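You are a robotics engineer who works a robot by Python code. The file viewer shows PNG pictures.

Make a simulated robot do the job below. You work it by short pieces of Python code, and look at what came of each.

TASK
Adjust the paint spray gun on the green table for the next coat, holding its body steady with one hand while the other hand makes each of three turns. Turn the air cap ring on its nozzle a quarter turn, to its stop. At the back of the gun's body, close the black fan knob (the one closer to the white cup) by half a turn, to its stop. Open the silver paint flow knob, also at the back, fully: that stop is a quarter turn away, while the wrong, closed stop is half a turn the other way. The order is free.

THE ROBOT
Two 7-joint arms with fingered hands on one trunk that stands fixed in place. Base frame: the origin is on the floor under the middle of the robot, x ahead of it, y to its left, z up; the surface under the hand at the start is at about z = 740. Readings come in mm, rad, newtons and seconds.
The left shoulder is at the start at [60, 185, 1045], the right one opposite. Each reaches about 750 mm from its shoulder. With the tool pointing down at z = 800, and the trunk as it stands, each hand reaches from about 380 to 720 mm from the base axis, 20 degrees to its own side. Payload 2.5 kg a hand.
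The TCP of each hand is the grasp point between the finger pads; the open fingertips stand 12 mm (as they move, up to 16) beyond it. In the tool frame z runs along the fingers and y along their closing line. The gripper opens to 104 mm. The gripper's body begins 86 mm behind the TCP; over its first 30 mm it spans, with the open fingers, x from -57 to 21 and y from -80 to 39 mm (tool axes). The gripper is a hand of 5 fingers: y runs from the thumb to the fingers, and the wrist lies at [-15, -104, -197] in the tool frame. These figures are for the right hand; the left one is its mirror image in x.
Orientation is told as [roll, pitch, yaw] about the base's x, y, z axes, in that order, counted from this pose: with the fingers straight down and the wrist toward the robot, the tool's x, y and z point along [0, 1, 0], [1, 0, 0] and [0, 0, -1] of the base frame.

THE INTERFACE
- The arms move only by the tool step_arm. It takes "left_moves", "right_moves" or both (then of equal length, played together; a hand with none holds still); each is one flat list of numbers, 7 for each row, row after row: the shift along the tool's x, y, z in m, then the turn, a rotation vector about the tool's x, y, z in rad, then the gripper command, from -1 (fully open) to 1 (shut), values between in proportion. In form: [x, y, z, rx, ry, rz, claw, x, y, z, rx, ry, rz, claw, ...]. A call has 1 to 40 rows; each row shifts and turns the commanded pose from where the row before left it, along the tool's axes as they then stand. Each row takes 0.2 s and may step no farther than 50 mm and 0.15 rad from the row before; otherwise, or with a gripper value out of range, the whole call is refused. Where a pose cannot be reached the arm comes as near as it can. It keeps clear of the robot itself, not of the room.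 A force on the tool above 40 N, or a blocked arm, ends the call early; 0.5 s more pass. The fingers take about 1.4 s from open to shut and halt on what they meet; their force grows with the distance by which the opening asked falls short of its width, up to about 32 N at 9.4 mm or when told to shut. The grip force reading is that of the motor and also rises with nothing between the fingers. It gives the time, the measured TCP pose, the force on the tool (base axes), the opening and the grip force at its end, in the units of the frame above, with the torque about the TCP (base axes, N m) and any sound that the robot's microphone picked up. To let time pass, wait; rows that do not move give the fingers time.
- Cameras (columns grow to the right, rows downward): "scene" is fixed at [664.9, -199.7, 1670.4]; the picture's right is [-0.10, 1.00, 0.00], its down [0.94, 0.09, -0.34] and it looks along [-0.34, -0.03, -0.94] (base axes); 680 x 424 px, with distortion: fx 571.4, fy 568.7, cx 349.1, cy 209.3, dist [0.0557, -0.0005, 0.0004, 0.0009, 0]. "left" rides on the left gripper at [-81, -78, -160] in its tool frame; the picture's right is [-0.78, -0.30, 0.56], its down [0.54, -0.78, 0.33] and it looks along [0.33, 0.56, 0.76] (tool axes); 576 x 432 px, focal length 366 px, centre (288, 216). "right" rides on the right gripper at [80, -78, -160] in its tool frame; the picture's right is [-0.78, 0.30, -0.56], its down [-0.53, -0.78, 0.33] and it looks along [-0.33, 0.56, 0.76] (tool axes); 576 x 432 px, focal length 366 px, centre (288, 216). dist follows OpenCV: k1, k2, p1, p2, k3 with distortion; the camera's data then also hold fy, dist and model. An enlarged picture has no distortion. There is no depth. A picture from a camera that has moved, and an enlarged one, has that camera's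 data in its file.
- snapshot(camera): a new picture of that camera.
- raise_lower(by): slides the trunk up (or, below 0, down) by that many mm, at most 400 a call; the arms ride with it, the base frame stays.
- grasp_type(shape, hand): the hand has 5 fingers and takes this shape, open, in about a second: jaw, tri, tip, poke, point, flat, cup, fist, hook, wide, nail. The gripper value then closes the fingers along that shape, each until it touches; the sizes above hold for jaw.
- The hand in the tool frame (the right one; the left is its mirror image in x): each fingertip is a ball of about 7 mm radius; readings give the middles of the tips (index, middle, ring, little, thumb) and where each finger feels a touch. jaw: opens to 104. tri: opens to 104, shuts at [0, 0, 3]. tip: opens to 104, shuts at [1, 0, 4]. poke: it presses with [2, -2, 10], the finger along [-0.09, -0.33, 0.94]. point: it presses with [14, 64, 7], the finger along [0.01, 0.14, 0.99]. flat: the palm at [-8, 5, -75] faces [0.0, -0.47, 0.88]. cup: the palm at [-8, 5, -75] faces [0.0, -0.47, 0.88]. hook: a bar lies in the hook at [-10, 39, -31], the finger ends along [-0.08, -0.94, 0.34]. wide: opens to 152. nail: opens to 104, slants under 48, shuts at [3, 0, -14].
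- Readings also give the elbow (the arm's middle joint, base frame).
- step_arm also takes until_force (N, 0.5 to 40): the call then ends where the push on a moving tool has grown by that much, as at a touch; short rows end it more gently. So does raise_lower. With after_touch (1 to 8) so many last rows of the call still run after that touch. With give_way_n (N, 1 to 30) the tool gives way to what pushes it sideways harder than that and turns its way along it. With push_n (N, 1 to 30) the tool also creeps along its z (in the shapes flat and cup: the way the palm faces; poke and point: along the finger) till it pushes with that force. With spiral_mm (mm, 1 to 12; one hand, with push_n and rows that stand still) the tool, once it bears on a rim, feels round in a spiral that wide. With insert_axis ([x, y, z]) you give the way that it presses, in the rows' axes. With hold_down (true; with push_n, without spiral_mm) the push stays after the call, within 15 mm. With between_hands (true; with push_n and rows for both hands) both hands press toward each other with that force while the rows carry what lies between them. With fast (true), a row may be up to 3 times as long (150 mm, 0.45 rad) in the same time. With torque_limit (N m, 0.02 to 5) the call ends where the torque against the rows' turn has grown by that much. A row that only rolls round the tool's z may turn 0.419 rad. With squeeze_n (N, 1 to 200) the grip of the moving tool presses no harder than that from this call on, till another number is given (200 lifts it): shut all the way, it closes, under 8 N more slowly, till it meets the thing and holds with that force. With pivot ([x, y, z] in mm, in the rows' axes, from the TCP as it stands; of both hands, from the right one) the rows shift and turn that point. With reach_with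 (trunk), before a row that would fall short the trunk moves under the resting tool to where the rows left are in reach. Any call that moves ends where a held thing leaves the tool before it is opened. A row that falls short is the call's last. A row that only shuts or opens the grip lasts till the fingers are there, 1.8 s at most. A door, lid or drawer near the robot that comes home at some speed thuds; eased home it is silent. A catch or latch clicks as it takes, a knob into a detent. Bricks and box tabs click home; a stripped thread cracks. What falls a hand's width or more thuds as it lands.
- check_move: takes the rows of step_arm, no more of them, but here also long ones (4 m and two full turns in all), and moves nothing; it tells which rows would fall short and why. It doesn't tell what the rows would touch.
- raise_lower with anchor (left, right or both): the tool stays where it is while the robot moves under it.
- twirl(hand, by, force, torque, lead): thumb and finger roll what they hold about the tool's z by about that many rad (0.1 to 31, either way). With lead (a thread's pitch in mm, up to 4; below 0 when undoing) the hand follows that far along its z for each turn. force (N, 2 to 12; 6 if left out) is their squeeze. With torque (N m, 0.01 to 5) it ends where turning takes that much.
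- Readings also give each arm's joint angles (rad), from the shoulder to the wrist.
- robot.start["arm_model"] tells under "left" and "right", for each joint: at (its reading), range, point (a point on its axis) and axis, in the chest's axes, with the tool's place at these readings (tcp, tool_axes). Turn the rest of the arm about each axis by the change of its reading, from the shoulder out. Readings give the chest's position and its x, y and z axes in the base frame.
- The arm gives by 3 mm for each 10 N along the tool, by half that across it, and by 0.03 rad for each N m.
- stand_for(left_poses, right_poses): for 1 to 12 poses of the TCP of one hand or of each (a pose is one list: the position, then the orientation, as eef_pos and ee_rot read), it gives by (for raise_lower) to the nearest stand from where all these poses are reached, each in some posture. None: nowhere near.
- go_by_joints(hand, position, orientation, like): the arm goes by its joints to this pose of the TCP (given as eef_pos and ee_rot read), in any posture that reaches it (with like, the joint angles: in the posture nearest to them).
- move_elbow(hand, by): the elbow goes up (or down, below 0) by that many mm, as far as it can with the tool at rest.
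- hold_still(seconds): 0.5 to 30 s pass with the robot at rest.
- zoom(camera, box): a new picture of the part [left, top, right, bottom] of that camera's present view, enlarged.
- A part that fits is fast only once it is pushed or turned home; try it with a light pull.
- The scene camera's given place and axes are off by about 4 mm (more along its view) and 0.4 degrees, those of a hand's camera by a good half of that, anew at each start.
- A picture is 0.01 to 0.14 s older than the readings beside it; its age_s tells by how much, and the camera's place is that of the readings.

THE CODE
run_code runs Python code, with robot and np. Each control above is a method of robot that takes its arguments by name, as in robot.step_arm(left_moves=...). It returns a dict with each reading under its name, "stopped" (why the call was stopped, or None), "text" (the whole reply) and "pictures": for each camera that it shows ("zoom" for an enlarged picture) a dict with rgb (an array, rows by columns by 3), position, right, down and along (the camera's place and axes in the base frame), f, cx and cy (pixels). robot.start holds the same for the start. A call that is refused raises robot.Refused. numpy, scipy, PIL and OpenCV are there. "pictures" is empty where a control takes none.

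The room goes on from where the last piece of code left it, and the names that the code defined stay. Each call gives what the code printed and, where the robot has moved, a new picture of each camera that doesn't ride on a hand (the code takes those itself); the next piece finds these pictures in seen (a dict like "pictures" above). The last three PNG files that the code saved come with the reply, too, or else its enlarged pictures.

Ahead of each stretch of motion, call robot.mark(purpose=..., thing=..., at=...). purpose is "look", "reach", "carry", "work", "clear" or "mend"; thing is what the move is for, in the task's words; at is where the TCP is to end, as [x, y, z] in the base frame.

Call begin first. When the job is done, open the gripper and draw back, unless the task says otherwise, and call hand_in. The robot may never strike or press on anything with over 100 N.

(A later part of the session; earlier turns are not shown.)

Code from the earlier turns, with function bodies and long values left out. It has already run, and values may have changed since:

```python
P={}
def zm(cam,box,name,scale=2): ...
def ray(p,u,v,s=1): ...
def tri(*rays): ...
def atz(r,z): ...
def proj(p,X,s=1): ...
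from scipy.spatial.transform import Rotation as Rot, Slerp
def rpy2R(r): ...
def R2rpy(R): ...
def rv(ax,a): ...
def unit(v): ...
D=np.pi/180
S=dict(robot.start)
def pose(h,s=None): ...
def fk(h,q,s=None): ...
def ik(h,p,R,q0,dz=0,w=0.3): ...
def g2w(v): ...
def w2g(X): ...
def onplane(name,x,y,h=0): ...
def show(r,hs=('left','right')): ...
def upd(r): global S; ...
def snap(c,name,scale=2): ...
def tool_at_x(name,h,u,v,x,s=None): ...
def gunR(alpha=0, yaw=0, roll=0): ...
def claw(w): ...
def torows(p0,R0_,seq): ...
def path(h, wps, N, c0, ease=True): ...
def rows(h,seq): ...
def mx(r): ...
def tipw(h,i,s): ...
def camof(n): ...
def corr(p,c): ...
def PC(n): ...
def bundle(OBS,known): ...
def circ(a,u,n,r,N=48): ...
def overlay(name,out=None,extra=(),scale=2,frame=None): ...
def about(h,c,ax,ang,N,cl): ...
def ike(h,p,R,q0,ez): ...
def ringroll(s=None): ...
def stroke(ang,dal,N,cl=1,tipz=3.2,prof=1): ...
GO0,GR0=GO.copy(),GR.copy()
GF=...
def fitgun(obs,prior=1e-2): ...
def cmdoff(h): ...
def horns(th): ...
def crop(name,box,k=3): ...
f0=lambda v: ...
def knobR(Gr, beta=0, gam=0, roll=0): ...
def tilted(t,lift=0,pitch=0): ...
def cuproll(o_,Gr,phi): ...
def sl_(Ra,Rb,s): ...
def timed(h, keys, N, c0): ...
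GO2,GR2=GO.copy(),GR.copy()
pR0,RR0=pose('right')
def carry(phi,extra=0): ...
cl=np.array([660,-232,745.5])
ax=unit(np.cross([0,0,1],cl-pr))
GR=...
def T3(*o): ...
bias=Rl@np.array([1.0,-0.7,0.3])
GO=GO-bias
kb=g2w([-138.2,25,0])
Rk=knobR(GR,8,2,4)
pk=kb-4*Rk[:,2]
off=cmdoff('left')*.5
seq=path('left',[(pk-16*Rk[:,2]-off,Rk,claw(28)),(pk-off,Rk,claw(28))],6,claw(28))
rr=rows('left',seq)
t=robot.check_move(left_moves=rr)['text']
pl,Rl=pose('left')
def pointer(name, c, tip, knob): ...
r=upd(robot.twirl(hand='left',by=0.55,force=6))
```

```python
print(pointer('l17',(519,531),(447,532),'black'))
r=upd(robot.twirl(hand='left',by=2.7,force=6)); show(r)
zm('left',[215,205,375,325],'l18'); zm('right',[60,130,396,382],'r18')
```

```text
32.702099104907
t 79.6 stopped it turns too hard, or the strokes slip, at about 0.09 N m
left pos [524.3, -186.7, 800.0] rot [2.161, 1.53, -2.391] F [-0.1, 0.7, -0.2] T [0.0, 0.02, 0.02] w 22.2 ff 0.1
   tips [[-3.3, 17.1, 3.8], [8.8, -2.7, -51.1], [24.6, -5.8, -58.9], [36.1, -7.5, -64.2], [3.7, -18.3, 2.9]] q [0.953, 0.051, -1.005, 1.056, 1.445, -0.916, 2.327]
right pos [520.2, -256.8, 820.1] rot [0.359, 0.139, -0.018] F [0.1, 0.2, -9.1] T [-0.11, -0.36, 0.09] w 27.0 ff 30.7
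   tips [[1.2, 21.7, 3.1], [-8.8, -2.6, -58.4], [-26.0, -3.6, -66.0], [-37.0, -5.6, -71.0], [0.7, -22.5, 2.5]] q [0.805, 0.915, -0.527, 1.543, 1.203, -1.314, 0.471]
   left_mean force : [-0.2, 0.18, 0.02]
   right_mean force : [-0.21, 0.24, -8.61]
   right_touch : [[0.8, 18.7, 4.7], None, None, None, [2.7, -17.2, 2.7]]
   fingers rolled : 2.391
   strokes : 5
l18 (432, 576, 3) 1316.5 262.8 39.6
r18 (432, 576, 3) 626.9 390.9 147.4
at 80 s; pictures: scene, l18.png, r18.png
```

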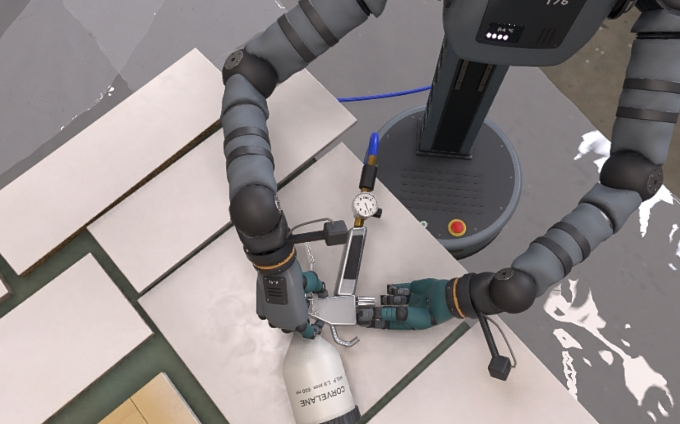

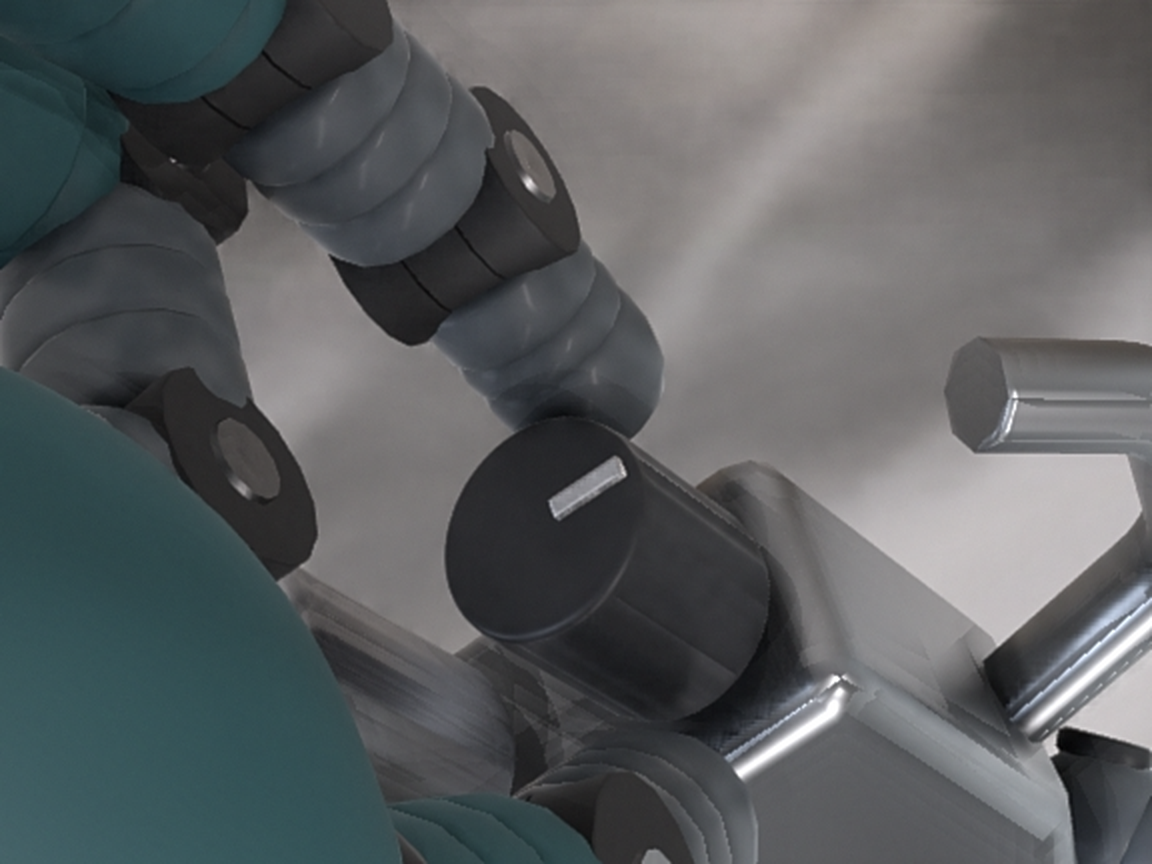

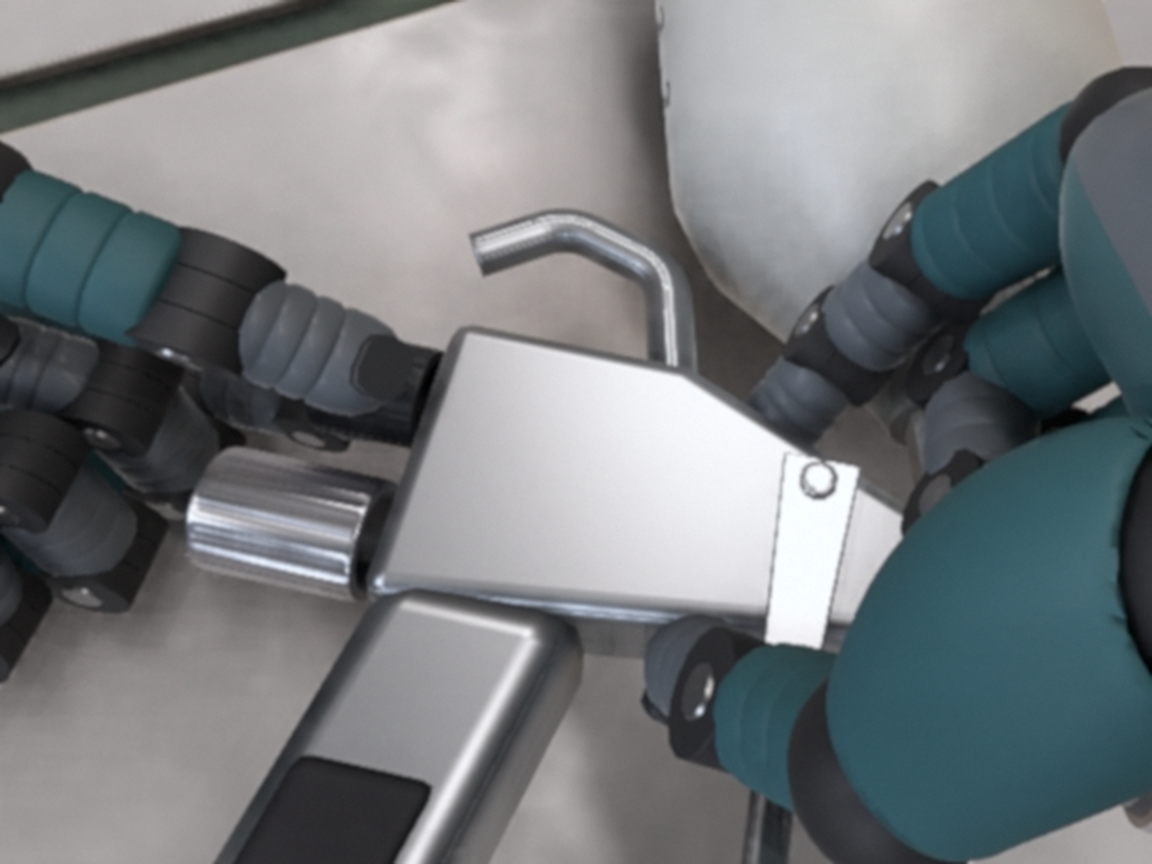

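```python
def barangle(name,box,thr,knob):
    g=P[name]['rgb'].astype(float).mean(2); x0,y0,x1,y1=[b//2 for b in box]; ys,xs=np.nonzero(g[y0:y1,x0:x1]>thr); pts=np.c_[xs+x0+.5,ys+y0+.5]*2
    c=pts.mean(0); w,V=np.linalg.eigh(np.cov(pts.T)); d=V[:,1]
    return pointer(name,c-30*d,c+30*d,knob)%180
print('black start',barangle('l16',(440,515,530,600),110,'black'),'now',barangle('l18',(540,445,635,530),110,'black'))
pl,Rl=pose('left')
ks=g2w([-146,0,0.3]); Rk=knobR(GR,8,2,4); pk=ks-4*Rk[:,2]
off=cmdoff('left')*.5; print(off,pk)
seq=timed('left',[(2,pl-2*Rl[:,2],Rl,claw(31)),(7,pk-off,Rk,claw(31))],7,claw(31)); rr=[0,0,0,0,0,0,claw(31)]+rows('left',seq)
t=robot.check_move(left_moves=rr)['text']; print(t)
if t.startswith('every row'):
    robot.mark(purpose='reach',thing="silver paint flow knob",at=[float(x) for x in pk])
    r=upd(robot.step_arm(left_moves=rr,until_force=4)); show(r); print([w2g(tipw('left',i,S)) for i in(0,4)])
    zm('left',[215,205,375,325],'l19'); zm('right',[40,150,376,402],'r19'); zm('scene',[260,245,440,357],'s19')
```

```text
black start 4.96232612617206 now 0.7986278713070534
[-0.124  0.185 -0.375] [ 499.36  -180.767  800.811]
every row is in reach
left fingertips at the last pose, as now bent (base frame): [[502.0, -185.0, 783.0], [483.0, -132.0, 803.0], [466.0, -126.0, 806.0], [454.0, -123.0, 807.0], [498.0, -184.0, 820.0]]
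t 82.2 stopped None
left pos [498.6, -180.2, 800.9] rot [2.115, 1.528, -2.437] F [0.2, 0.4, -0.1] T [0.03, -0.01, 0.02] w 32.1 ff 0.0
   tips [[-0.2, 21.6, 4.0], [9.4, -4.3, -47.7], [24.6, -6.8, -55.0], [37.4, -8.0, -62.6], [-0.4, -23.9, 3.9]] q [0.923, 0.141, -1.066, 1.246, 1.408, -0.885, 2.461]
right pos [520.2, -257.0, 820.1] rot [0.36, 0.139, -0.02] F [0.0, 0.0, -8.8] T [-0.12, -0.33, 0.06] w 27.0 ff 30.0
   tips [[1.2, 21.7, 3.1], [-8.8, -2.6, -58.4], [-26.0, -3.6, -66.0], [-37.0, -5.6, -71.0], [0.7, -22.5, 2.5]] q [0.806, 0.915, -0.527, 1.543, 1.203, -1.314, 0.473]
   right_touch : [[0.6, 19.0, 3.6], None, None, None, [2.1, -16.9, 2.8]]
   left joints allow a turn about the tool's z of : [1.745, -0.698]
[array([-149.634,    0.91 ,  -20.905]), array([-143.442,   -1.848,   24.088])]
l19 (432, 576, 3) 1316.5 262.8 39.6
r19 (432, 576, 3) 626.9 425.1 113.1
s19 (423, 680, 3) 2160.1 336.6 -135.5
at 82 s; pictures: scene, l19.png, r19.png, s19.png
```

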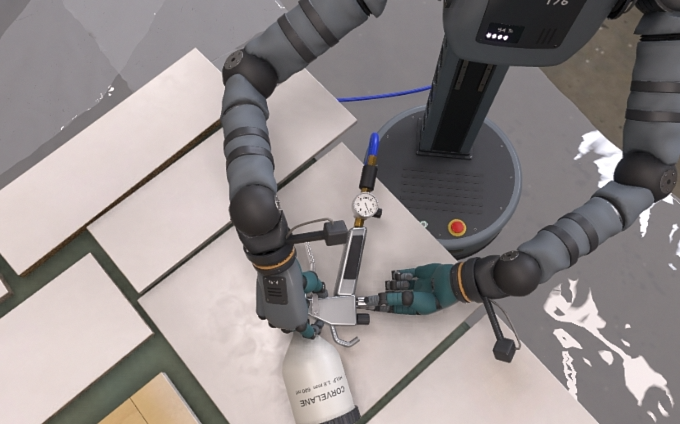

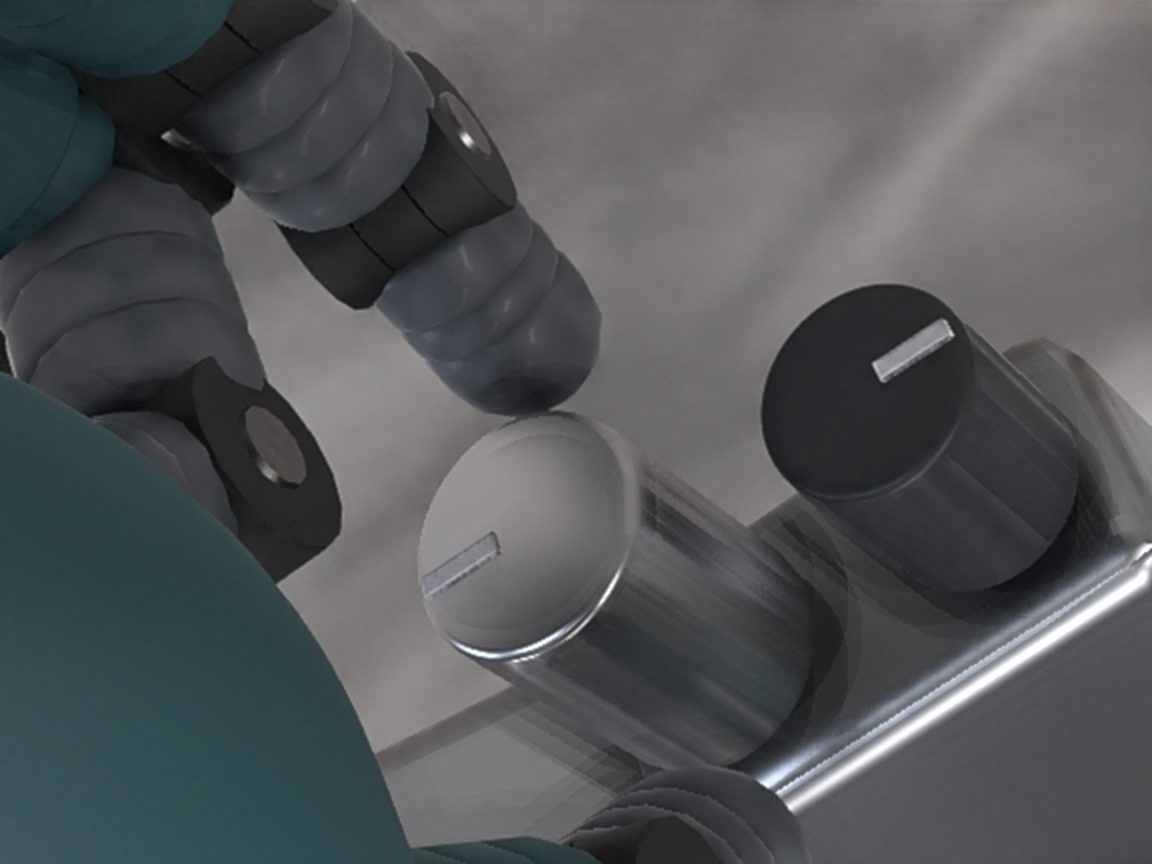

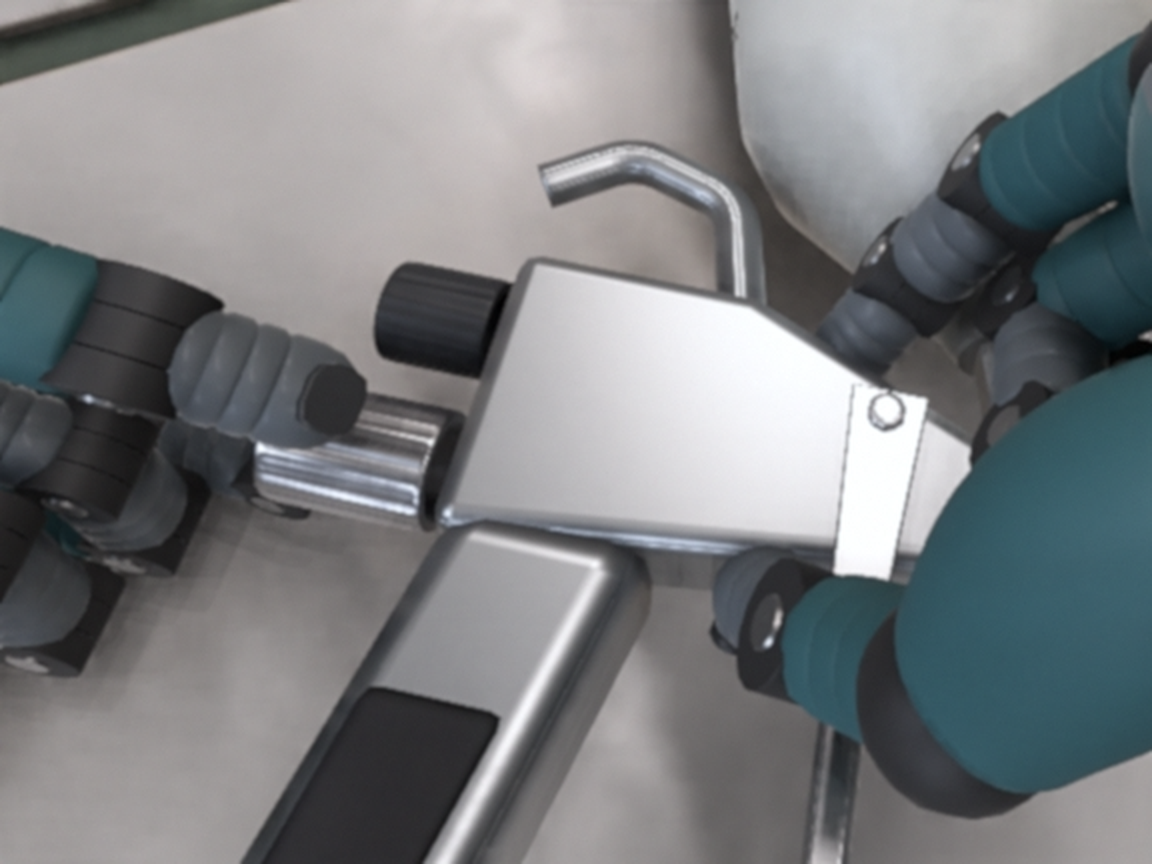

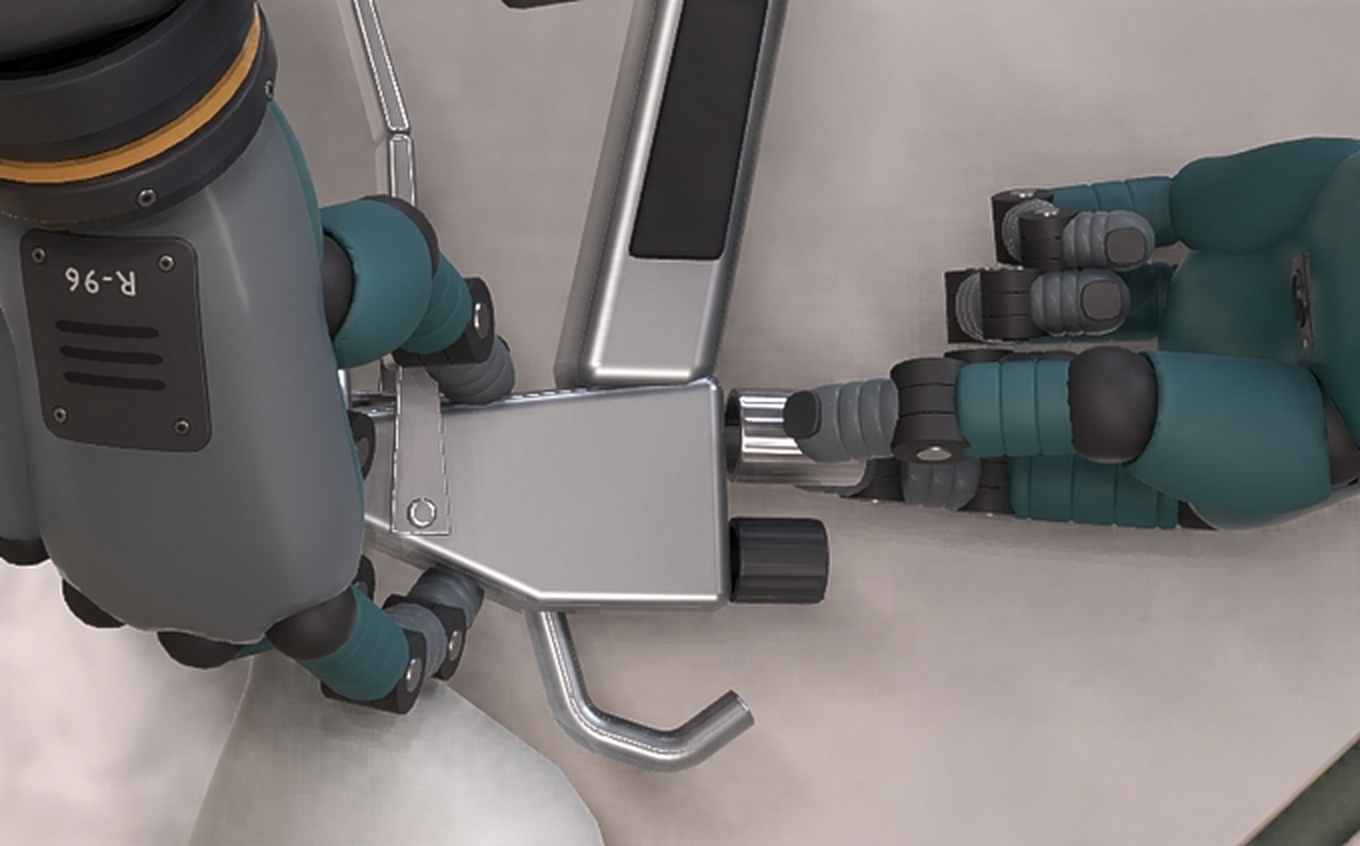

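```python
print('black',pointer('l19',(877,371),(951,328),'black'),'silver',pointer('l19',(497,543),(423,587),'silver'))
robot.mark(purpose='work',thing="silver paint flow knob",at=[float(x) for x in pose('left')[0]])
r=upd(robot.twirl(hand='left',by=-2.0,force=6)); show(r)
zm('left',[215,205,375,325],'l20'); zm('right',[40,150,376,402],'r20')
```

```text
black -176.1443189479027 silver 3.556196708726773
t 93.7 stopped it turns too hard, or the strokes slip, at about 0.09 N m
left pos [498.7, -180.0, 800.6] rot [2.056, 1.525, -2.497] F [-0.1, 0.3, -0.3] T [0.01, -0.01, 0.02] w 23.4 ff 0.0
   tips [[-4.1, 17.7, 4.6], [7.8, -2.6, -49.9], [25.2, -7.9, -59.0], [35.7, -7.4, -65.3], [4.5, -18.4, 3.0]] q [0.925, 0.141, -1.065, 1.243, 1.41, -0.887, 2.459]
right pos [520.0, -257.0, 820.1] rot [0.36, 0.139, -0.02] F [-1.2, 0.3, -9.1] T [-0.11, -0.28, 0.07] w 27.0 ff 30.4
   tips [[1.2, 21.7, 3.1], [-8.8, -2.6, -58.4], [-26.0, -3.6, -66.0], [-37.0, -5.6, -71.0], [0.7, -22.5, 2.5]] q [0.806, 0.915, -0.527, 1.543, 1.203, -1.316, 0.471]
   left_mean force : [0.15, 0.06, 0.05]
   right_mean force : [-0.08, -0.01, -8.81]
   right_touch : [[1.6, 18.9, 4.3], None, None, None, [1.2, -17.6, 2.8]]
   fingers rolled : -1.833
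   strokes : 4
l20 (432, 576, 3) 1316.5 262.8 39.6
r20 (432, 576, 3) 626.9 425.1 113.1
at 94 s; pictures: scene, l20.png, r20.png
```

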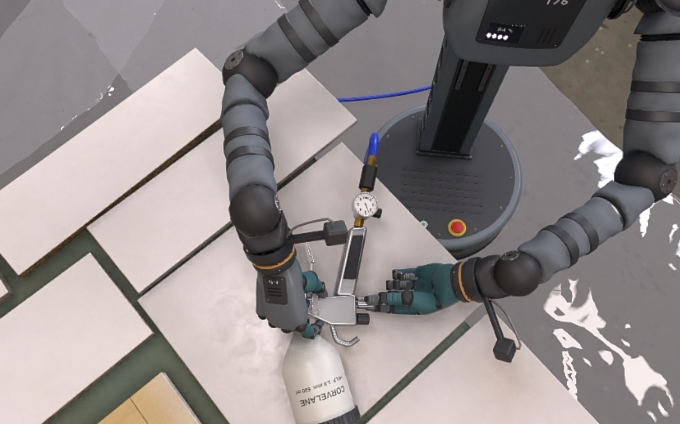

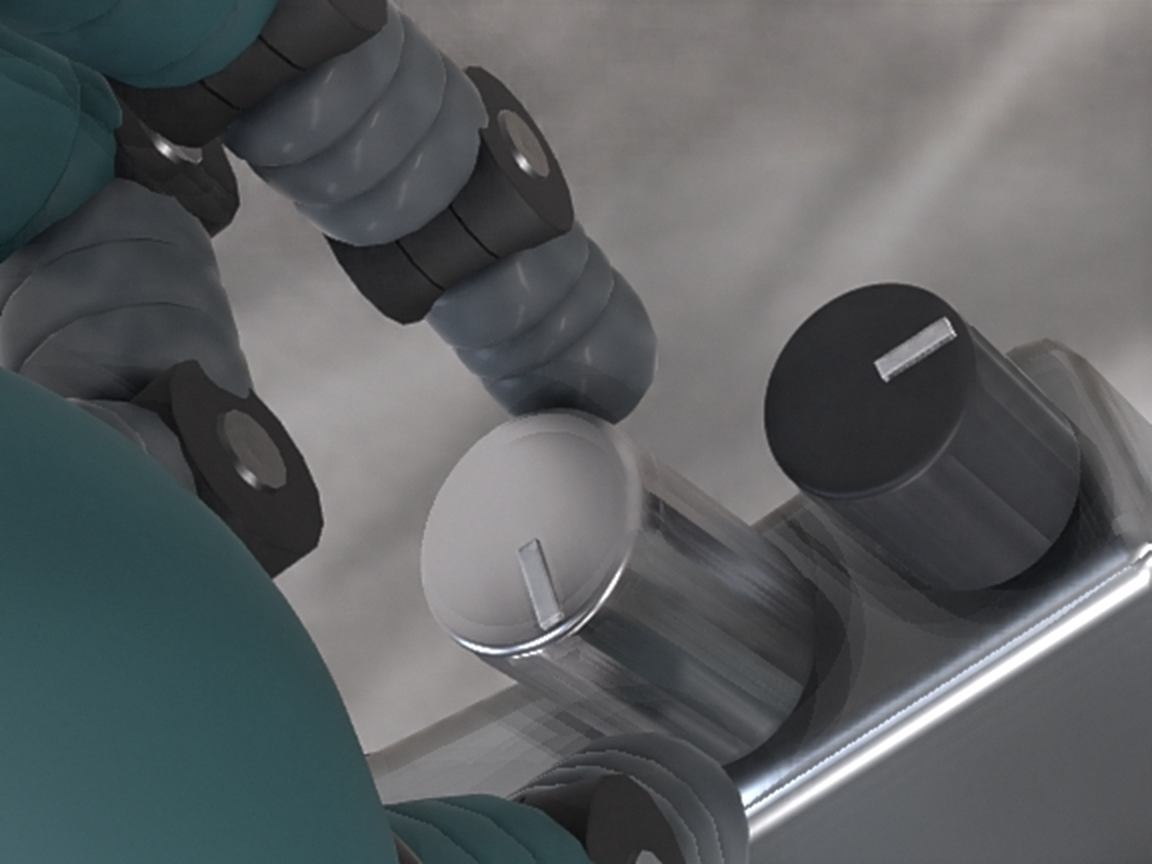

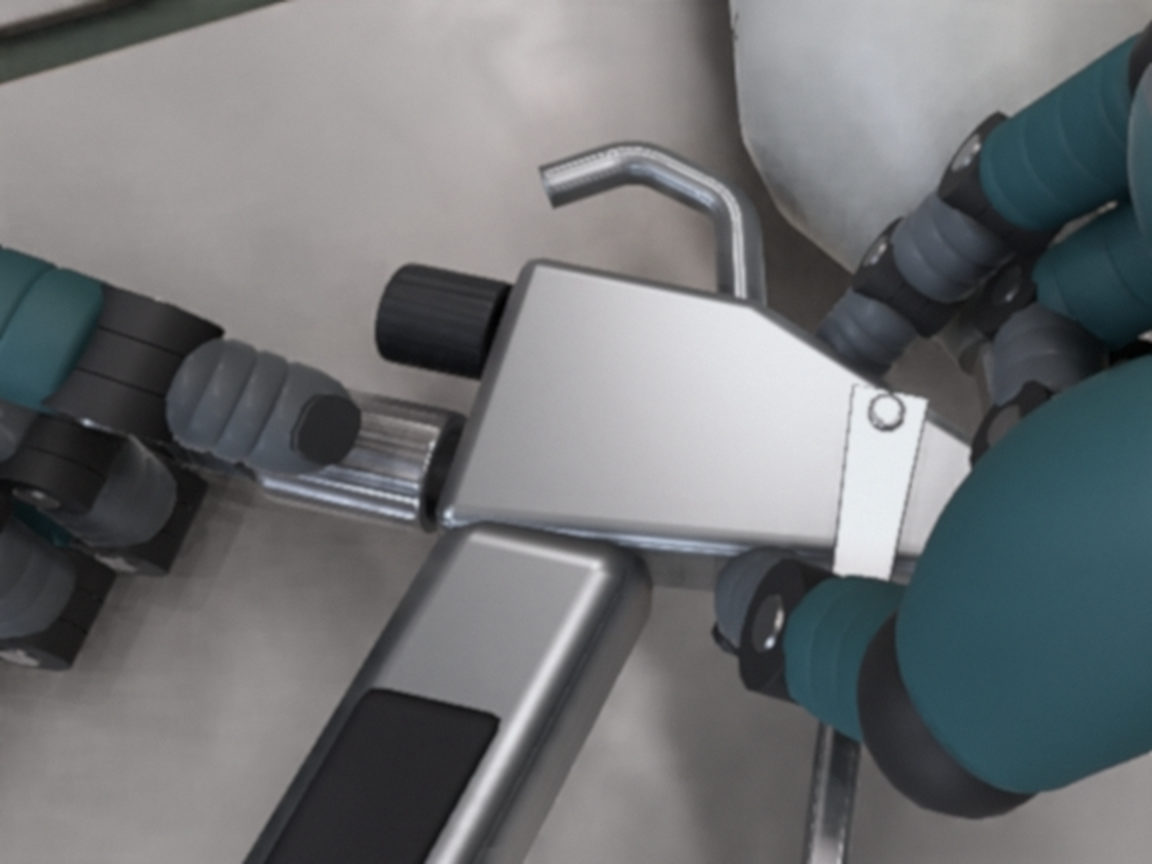

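```python
print('silver',pointer('l20',(528,542),(552,626),'silver'),'black',pointer('l20',(879,370),(952,327),'black'))
pl,Rl=pose('left')
pe=pl-75*Rl[:,2]+np.array([0,0,55]); Re=rv(Rl[:,0],-0*D)@Rl
seq=timed('left',[(3,pl-26*Rl[:,2]+[0,0,0],Rl,claw(34)),(9,pe,Re,claw(70))],9,claw(32)); rr=[0,0,0,0,0,0,claw(32)]+rows('left',seq)
t=robot.check_move(left_moves=rr)['text']; print(t)
if t.startswith('every row'):
    robot.mark(purpose='clear',thing="silver paint flow knob",at=[float(x) for x in pe])
    r=upd(robot.step_arm(left_moves=rr)); show(r)
pr,Rr=pose('right')
gp=np.array([-73,11,5.]); tgt=GO2+GR2@gp
Rt=rv([-0.17,0.985,0],-12*D)@Rr; pt=tgt-3*Rt[:,2]+np.array([1,-2,1.0]); print(pr,pt,pR0,R2rpy(Rt),cmdoff('right'))
```

```text
silver -87.56455092337738 black -176.6474543618631
every row is in reach
left fingertips at the last pose, as now bent (base frame): [[491.0, -110.0, 836.0], [472.0, -59.0, 856.0], [454.0, -52.0, 861.0], [442.0, -48.0, 861.0], [485.0, -110.0, 873.0]]
t 96.4 stopped None
left pos [486.9, -108.3, 853.1] rot [2.044, 1.53, -2.507] F [-0.2, 0.2, -0.3] T [-0.04, 0.0, 0.02] w 67.9 ff 0.1
   tips [[0.4, 42.5, 3.7], [8.0, -4.5, -46.6], [25.0, -8.1, -54.8], [35.3, -7.6, -62.3], [1.3, -42.4, 2.8]] q [0.932, 0.396, -0.97, 1.56, 1.468, -1.018, 2.566]
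right pos [520.2, -256.9, 820.1] rot [0.36, 0.139, -0.02] F [0.8, 0.6, -10.3] T [-0.13, -0.33, 0.09] w 27.0 ff 29.5
   tips [[1.2, 21.7, 3.1], [-8.8, -2.6, -58.4], [-26.0, -3.6, -66.0], [-37.0, -5.6, -71.0], [0.7, -22.5, 2.5]] q [0.806, 0.915, -0.527, 1.541, 1.204, -1.316, 0.471]
   right_touch : [[0.2, 19.1, 4.0], None, None, None, [0.6, -16.9, 3.0]]
   left joints allow a turn about the tool's z of : [3.316, -1.396]
[ 520.2 -256.9  820.1] [ 506.809 -253.54   789.35 ] [ 505.9 -245.6  785.6] [ 0.4   -0.067 -0.019] [-0.215  0.386 -0.156]
at 96 s; pictures: scene
```

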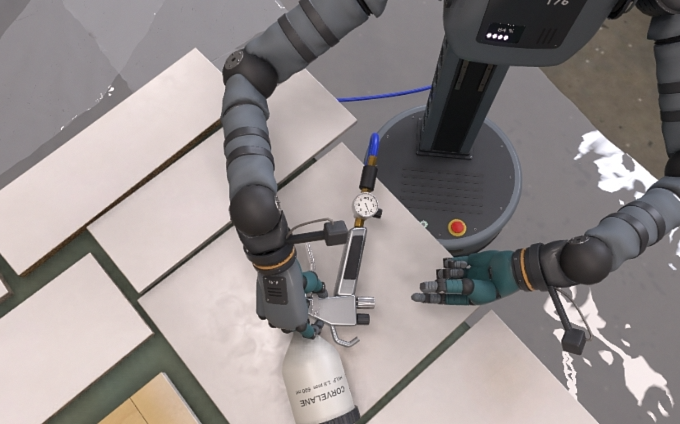

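```python
s=np.arange(1,12)/11; s=.35*s+.65*(3*s*s-2*s**3)
seq=[(cl+rv(ax,-11.6*D*x)@(pr-cl)+np.array([0,1,0])*x,rv(ax,-11.6*D*x)@Rr,1) for x in s]; seq+=[seq[-1]]*2; print(seq[-1][0])
rr=rows('right',seq); t=robot.check_move(right_moves=rr)['text']; print(t)
if t.startswith('every row'):
    robot.mark(purpose='carry',thing="spray gun (back down on the table)",at=[float(x) for x in seq[-1][0]])
    r=upd(robot.step_arm(right_moves=rr)); show(r,['right'])
    zm('right',[60,130,396,382],'r21'); zm('scene',[260,245,440,357],'s21')
```

```text
[ 508.284 -258.003  790.023]
every row is in reach
right fingertips at the last pose, as now bent (base frame): [[530.0, -256.0, 788.0], [502.0, -289.0, 840.0], [500.0, -306.0, 840.0], [498.0, -320.0, 841.0], [486.0, -256.0, 787.0]]
t 99.3 stopped None
right pos [507.1, -258.2, 792.2] rot [0.4, -0.055, -0.017] F [-0.8, -1.2, -5.6] T [0.01, -0.03, 0.03] w 26.9 ff 29.7
   tips [[-0.4, 21.8, 2.4], [-8.8, -2.6, -58.4], [-26.0, -3.6, -66.0], [-37.0, -5.6, -71.0], [1.5, -21.6, 4.1]] q [0.482, 1.033, -0.414, 1.719, 1.194, -0.962, 0.466]
   left_mean force : [-0.14, 0.5, -0.17]
   right_mean force : [0.17, -0.99, -5.43]
   right_touch : [[0.6, 18.6, 3.4], None, None, None, [1.5, -17.6, 3.1]]
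   right joints allow a turn about the tool's z of : [2.618, -1.571]
r21 (432, 576, 3) 626.9 390.9 147.4
s21 (423, 680, 3) 2160.1 336.6 -135.5
at 99 s; pictures: scene, r21.png, s21.png
```

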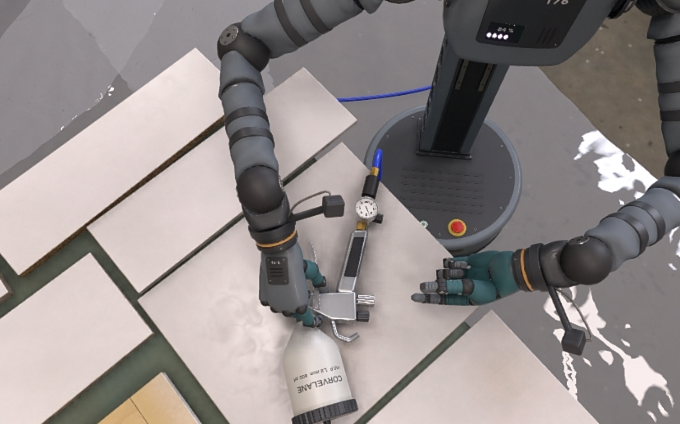

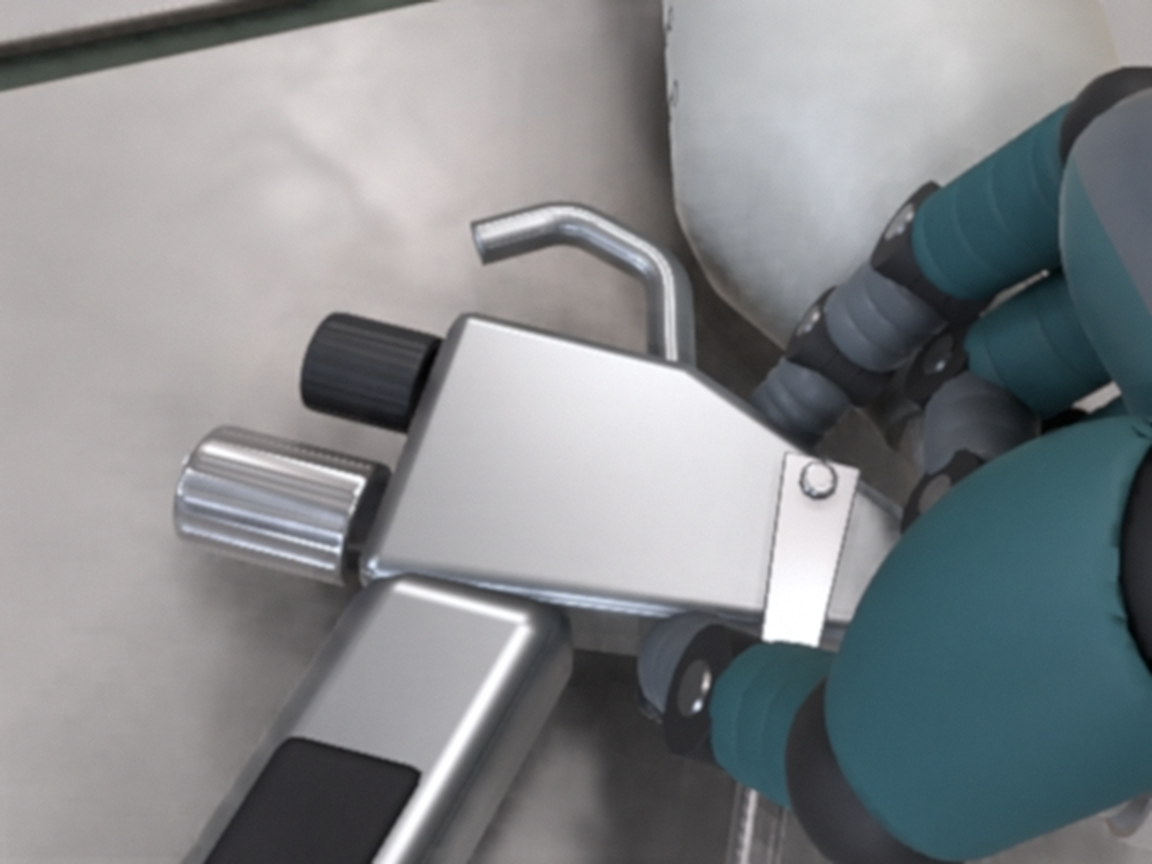

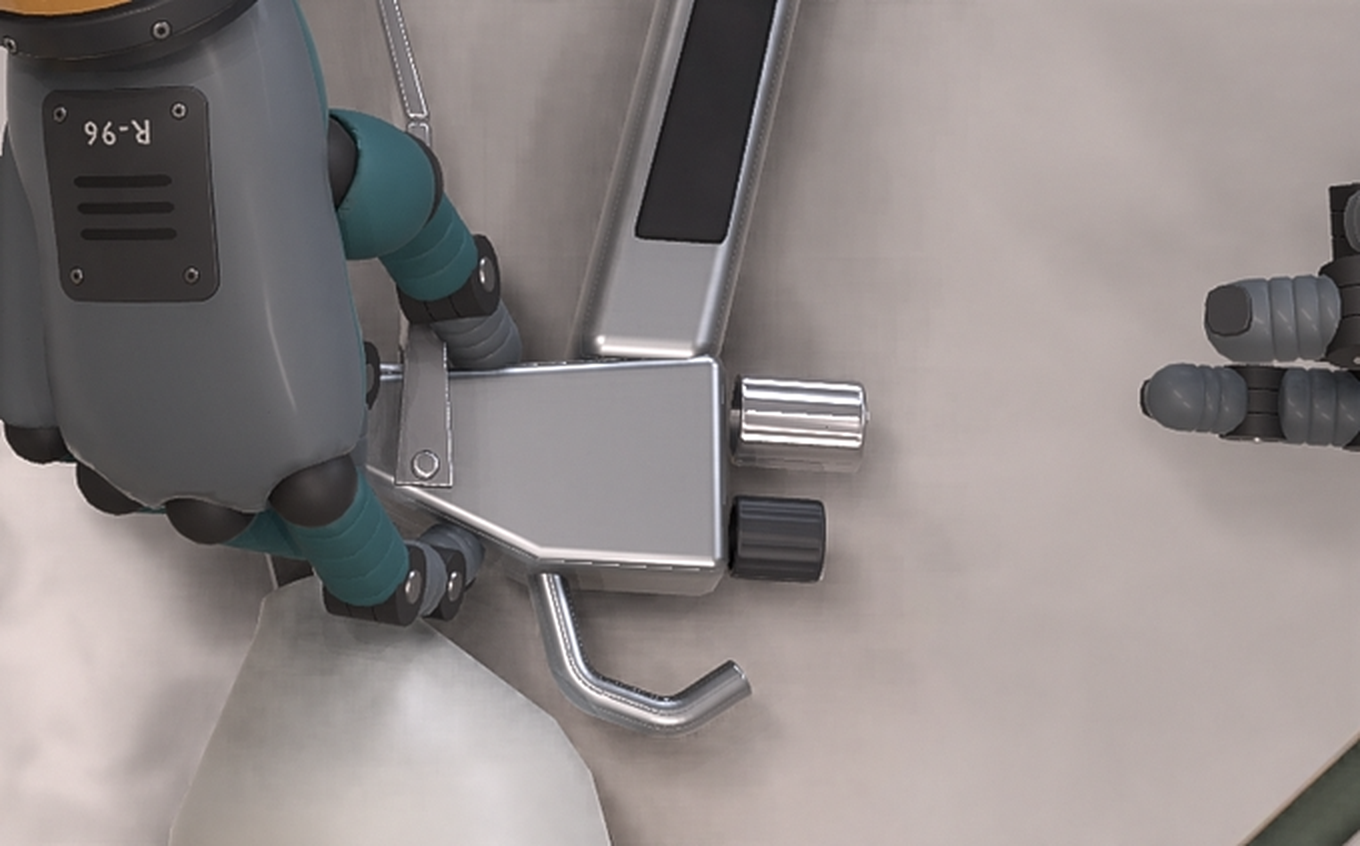

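```python
pr,Rr=pose('right')
seq=[(pr+np.array([0,-0.4,-3.6])*k/3,Rr,1) for k in(1,2,3,3,3)]
r=upd(robot.step_arm(right_moves=rows('right',seq))); show(r,['right'])
if abs(r['right_mean force'][2])<3:
    robot.mark(purpose='clear',thing="spray gun's body",at=[470,-330,930])
    r=upd(robot.step_arm(right_moves=[0,0,0,0,0,0,claw(42)])); show(r,['right'])
    pr,Rr=pose('right')
    seq=timed('right',[(3,pr+np.array([-1,1.5,20]),Rr,claw(42)),(6,pr+np.array([-8,-10,60]),Rr,claw(55)),(11,np.array([470,-335,915.]),rpy2R([0.25,-0.03,0]),claw(95))],11,claw(42)); rr=rows('right',seq)
    t=robot.check_move(right_moves=rr)['text']; print(t)
    if t.startswith('every row'):
        r=upd(robot.step_arm(right_moves=rr)); show(r)
        zm('scene',[255,265,395,355],'s22'); zm('scene',[290,140,450,300],'s22c'); q=snap('left','l22')
```

```text
t 100.4 stopped None
right pos [507.6, -259.7, 789.9] rot [0.402, -0.057, -0.019] F [-1.4, -2.0, 0.1] T [0.06, -0.01, 0.0] w 26.9 ff 29.4
   tips [[-0.4, 21.8, 2.4], [-8.8, -2.6, -58.4], [-26.0, -3.6, -66.0], [-37.0, -5.6, -71.0], [1.5, -21.6, 4.1]] q [0.478, 1.03, -0.414, 1.71, 1.196, -0.956, 0.459]
   left_mean force : [-0.13, -0.2, 0.48]
   right_mean force : [-1.41, -1.96, -0.79]
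   right_touch : [[0.9, 19.3, 4.2], None, None, None, [1.5, -16.7, 2.9]]
   right joints allow a turn about the tool's z of : [2.618, -1.571]
t 103.3 stopped None
right pos [504.3, -258.5, 791.5] rot [0.403, -0.039, -0.02] F [-3.7, 0.2, 0.0] T [0.0, -0.05, -0.01] w 45.8 ff 0.1
   tips [[1.2, 31.2, 4.0], [-9.4, -4.1, -47.9], [-25.1, -6.3, -58.4], [-36.9, -6.4, -62.7], [-0.3, -28.9, 3.5]] q [0.494, 1.026, -0.419, 1.705, 1.203, -0.981, 0.463]
   left_mean force : [0.12, 0.09, 0.16]
   right_mean force : [-2.49, -0.26, -1.46]
   right_touch : [[-2.2, 43.9, -9.1], None, None, None, None]
   right joints allow a turn about the tool's z of : [2.618, -1.571]
every row is in reach
right fingertips at the last pose, as now bent (base frame): [[502.0, -332.0, 908.0], [464.0, -354.0, 953.0], [462.0, -372.0, 959.0], [461.0, -385.0, 962.0], [442.0, -333.0, 905.0]]
t 106.2 stopped None
left pos [487.2, -108.2, 853.3] rot [2.062, 1.527, -2.493] F [0.4, -0.6, -0.5] T [-0.01, 0.01, -0.01] w 67.9 ff 0.0
   tips [[0.4, 42.5, 3.7], [8.0, -4.5, -46.6], [25.0, -8.1, -54.8], [35.3, -7.6, -62.3], [1.3, -42.4, 2.8]] q [0.934, 0.393, -0.97, 1.55, 1.473, -1.019, 2.559]
right pos [469.7, -333.4, 910.6] rot [0.247, -0.048, 0.004] F [0.4, -0.6, -0.4] T [0.01, 0.02, -0.03] w 95.4 ff 0.0
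   tips [[0.4, 53.1, 4.5], [-9.9, -4.3, -47.4], [-24.9, -7.5, -55.8], [-36.7, -9.6, -60.9], [-0.3, -54.7, 3.0]] q [0.634, 1.299, -0.267, 1.773, 1.422, -1.25, 0.363]
   right joints allow a turn about the tool's z of : [2.618, -1.571]
s22 (423, 680, 3) 2689.4 453.3 -263.1
s22c (423, 680, 3) 1507.4 285.0 183.4
at 106 s; pictures: scene, s22.png, s22c.png, l22.png
```

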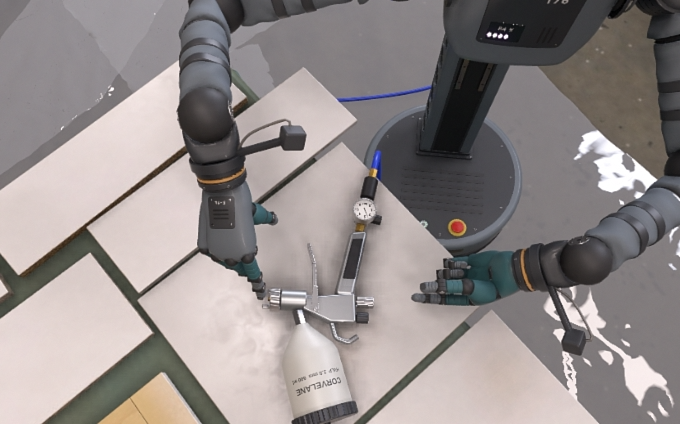

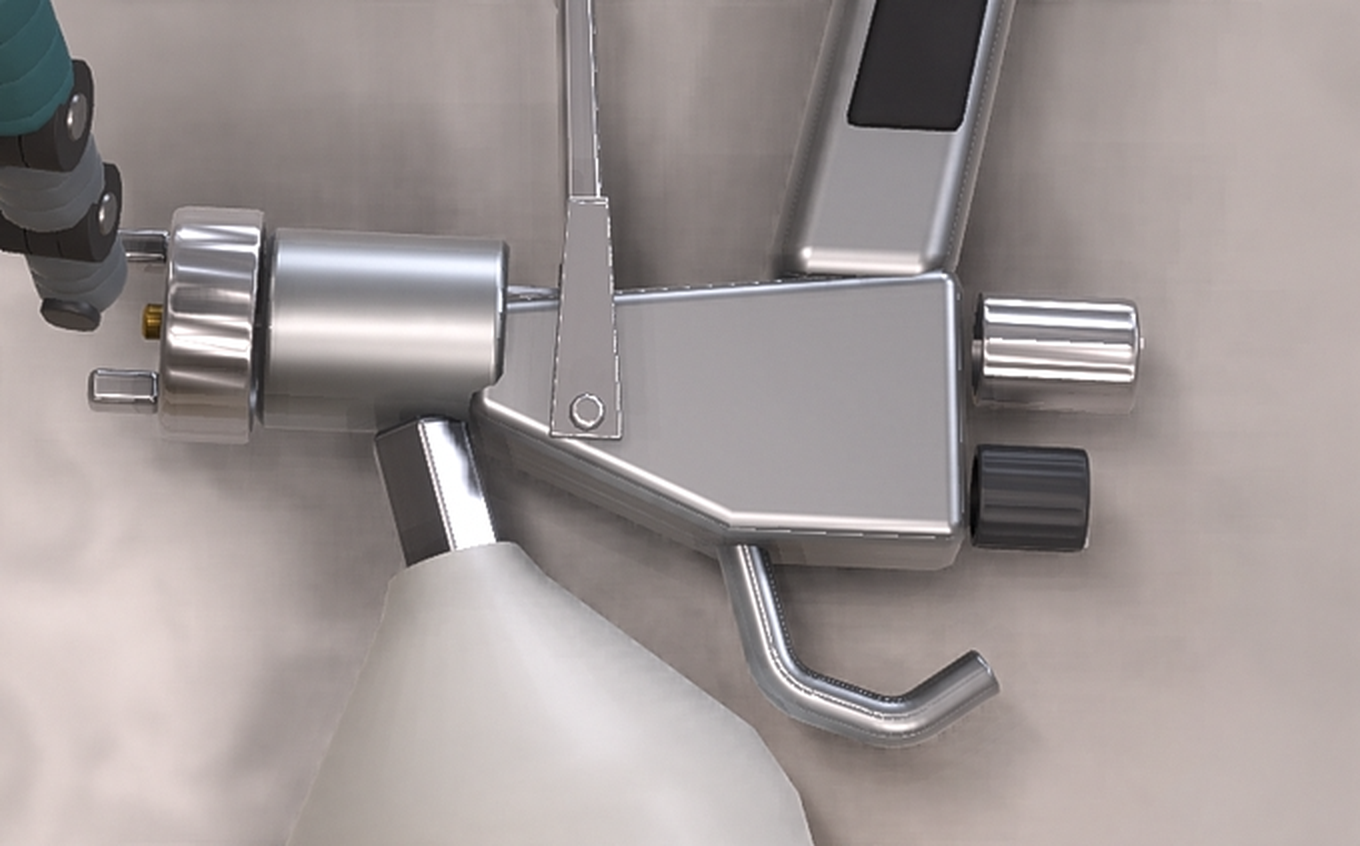

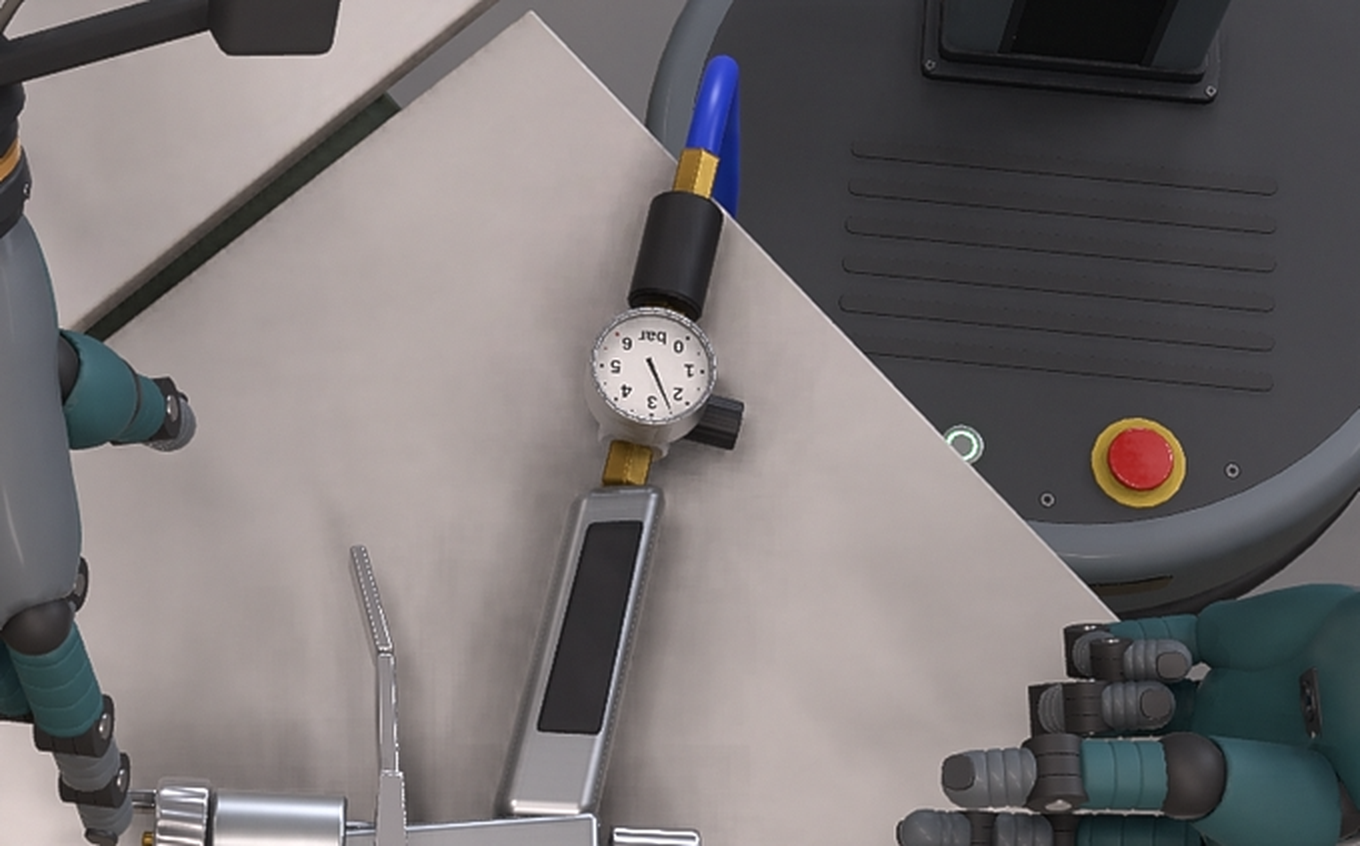

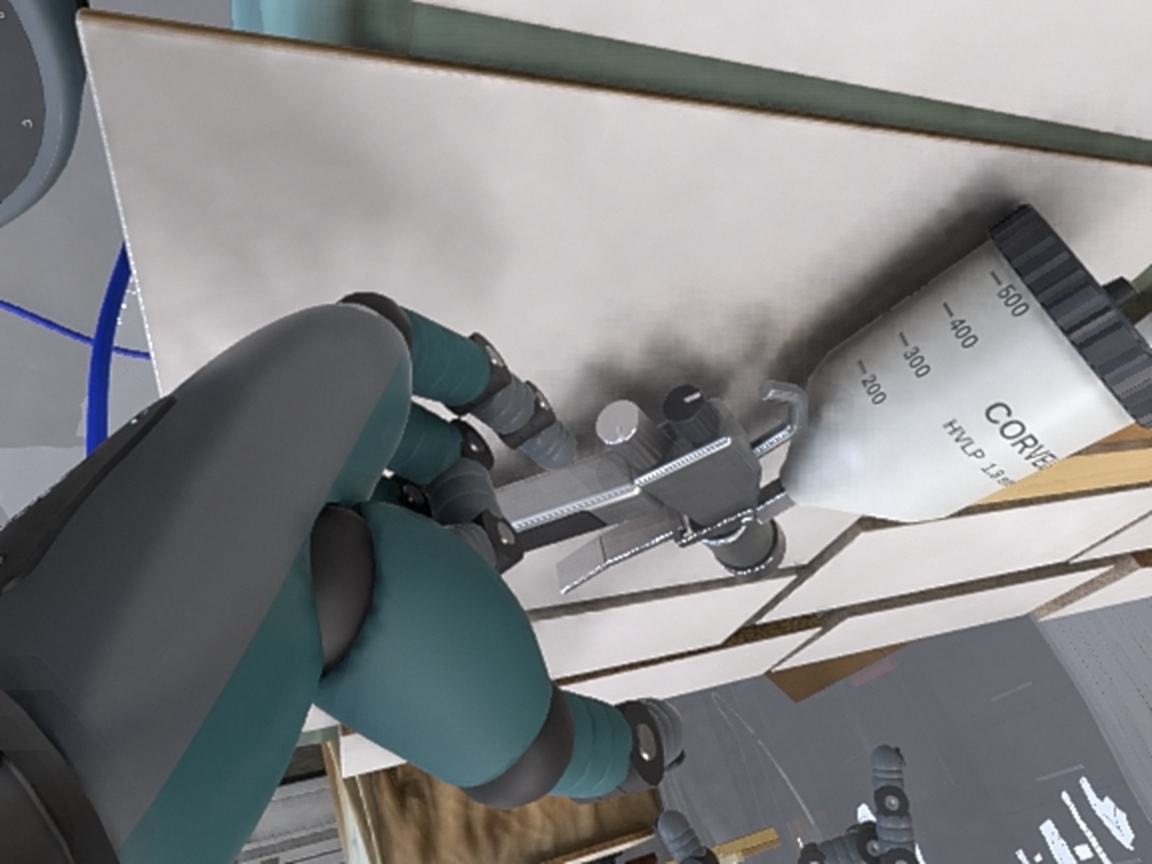

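```python
zm('left',[280,170,400,260],'l23'); zm('right',[60,140,300,320],'r23')
GO,GR=GO0+np.array([3,-5,0]),GR0.copy()
GO,GR=fitgun([('pivot','s22',587,410),('yoke1','s22',551,435),('yoke2','s22',622,437),('hook_end','s22',988,671),('body_back_top','s22',952,524),('body_back_bot','s22',946,280),('body_top_kink','s22',733,518),('nozzle','s22',147,321),('trigger_tip','s22c',359,549),
  ('black_end','l22',683,403),('silver_end','l22',616,423),('body_back_top','l22',728,441),('body_back_bot','l22',637,485)])
print(GO-GO0,Rot.from_matrix(GR@GR0.T).magnitude()/D)
overlay('r23')
```

```text
l23 (432, 576, 3) 1755.3 38.4 220.8
r23 (432, 576, 3) 877.7 547.2 182.4
shift [-0.207 -0.525  0.879] turn deg [-0.264 -0.209 -0.518] res [0.211 0.089 0.532 0.571 1.142 1.002 0.56  0.683 0.111 1.485 1.184 2.051 0.306]
[ 2.793 -5.525  0.879] 0.6182595888848252
at 106 s; pictures: l23.png, r23.png, r23_o.png
```

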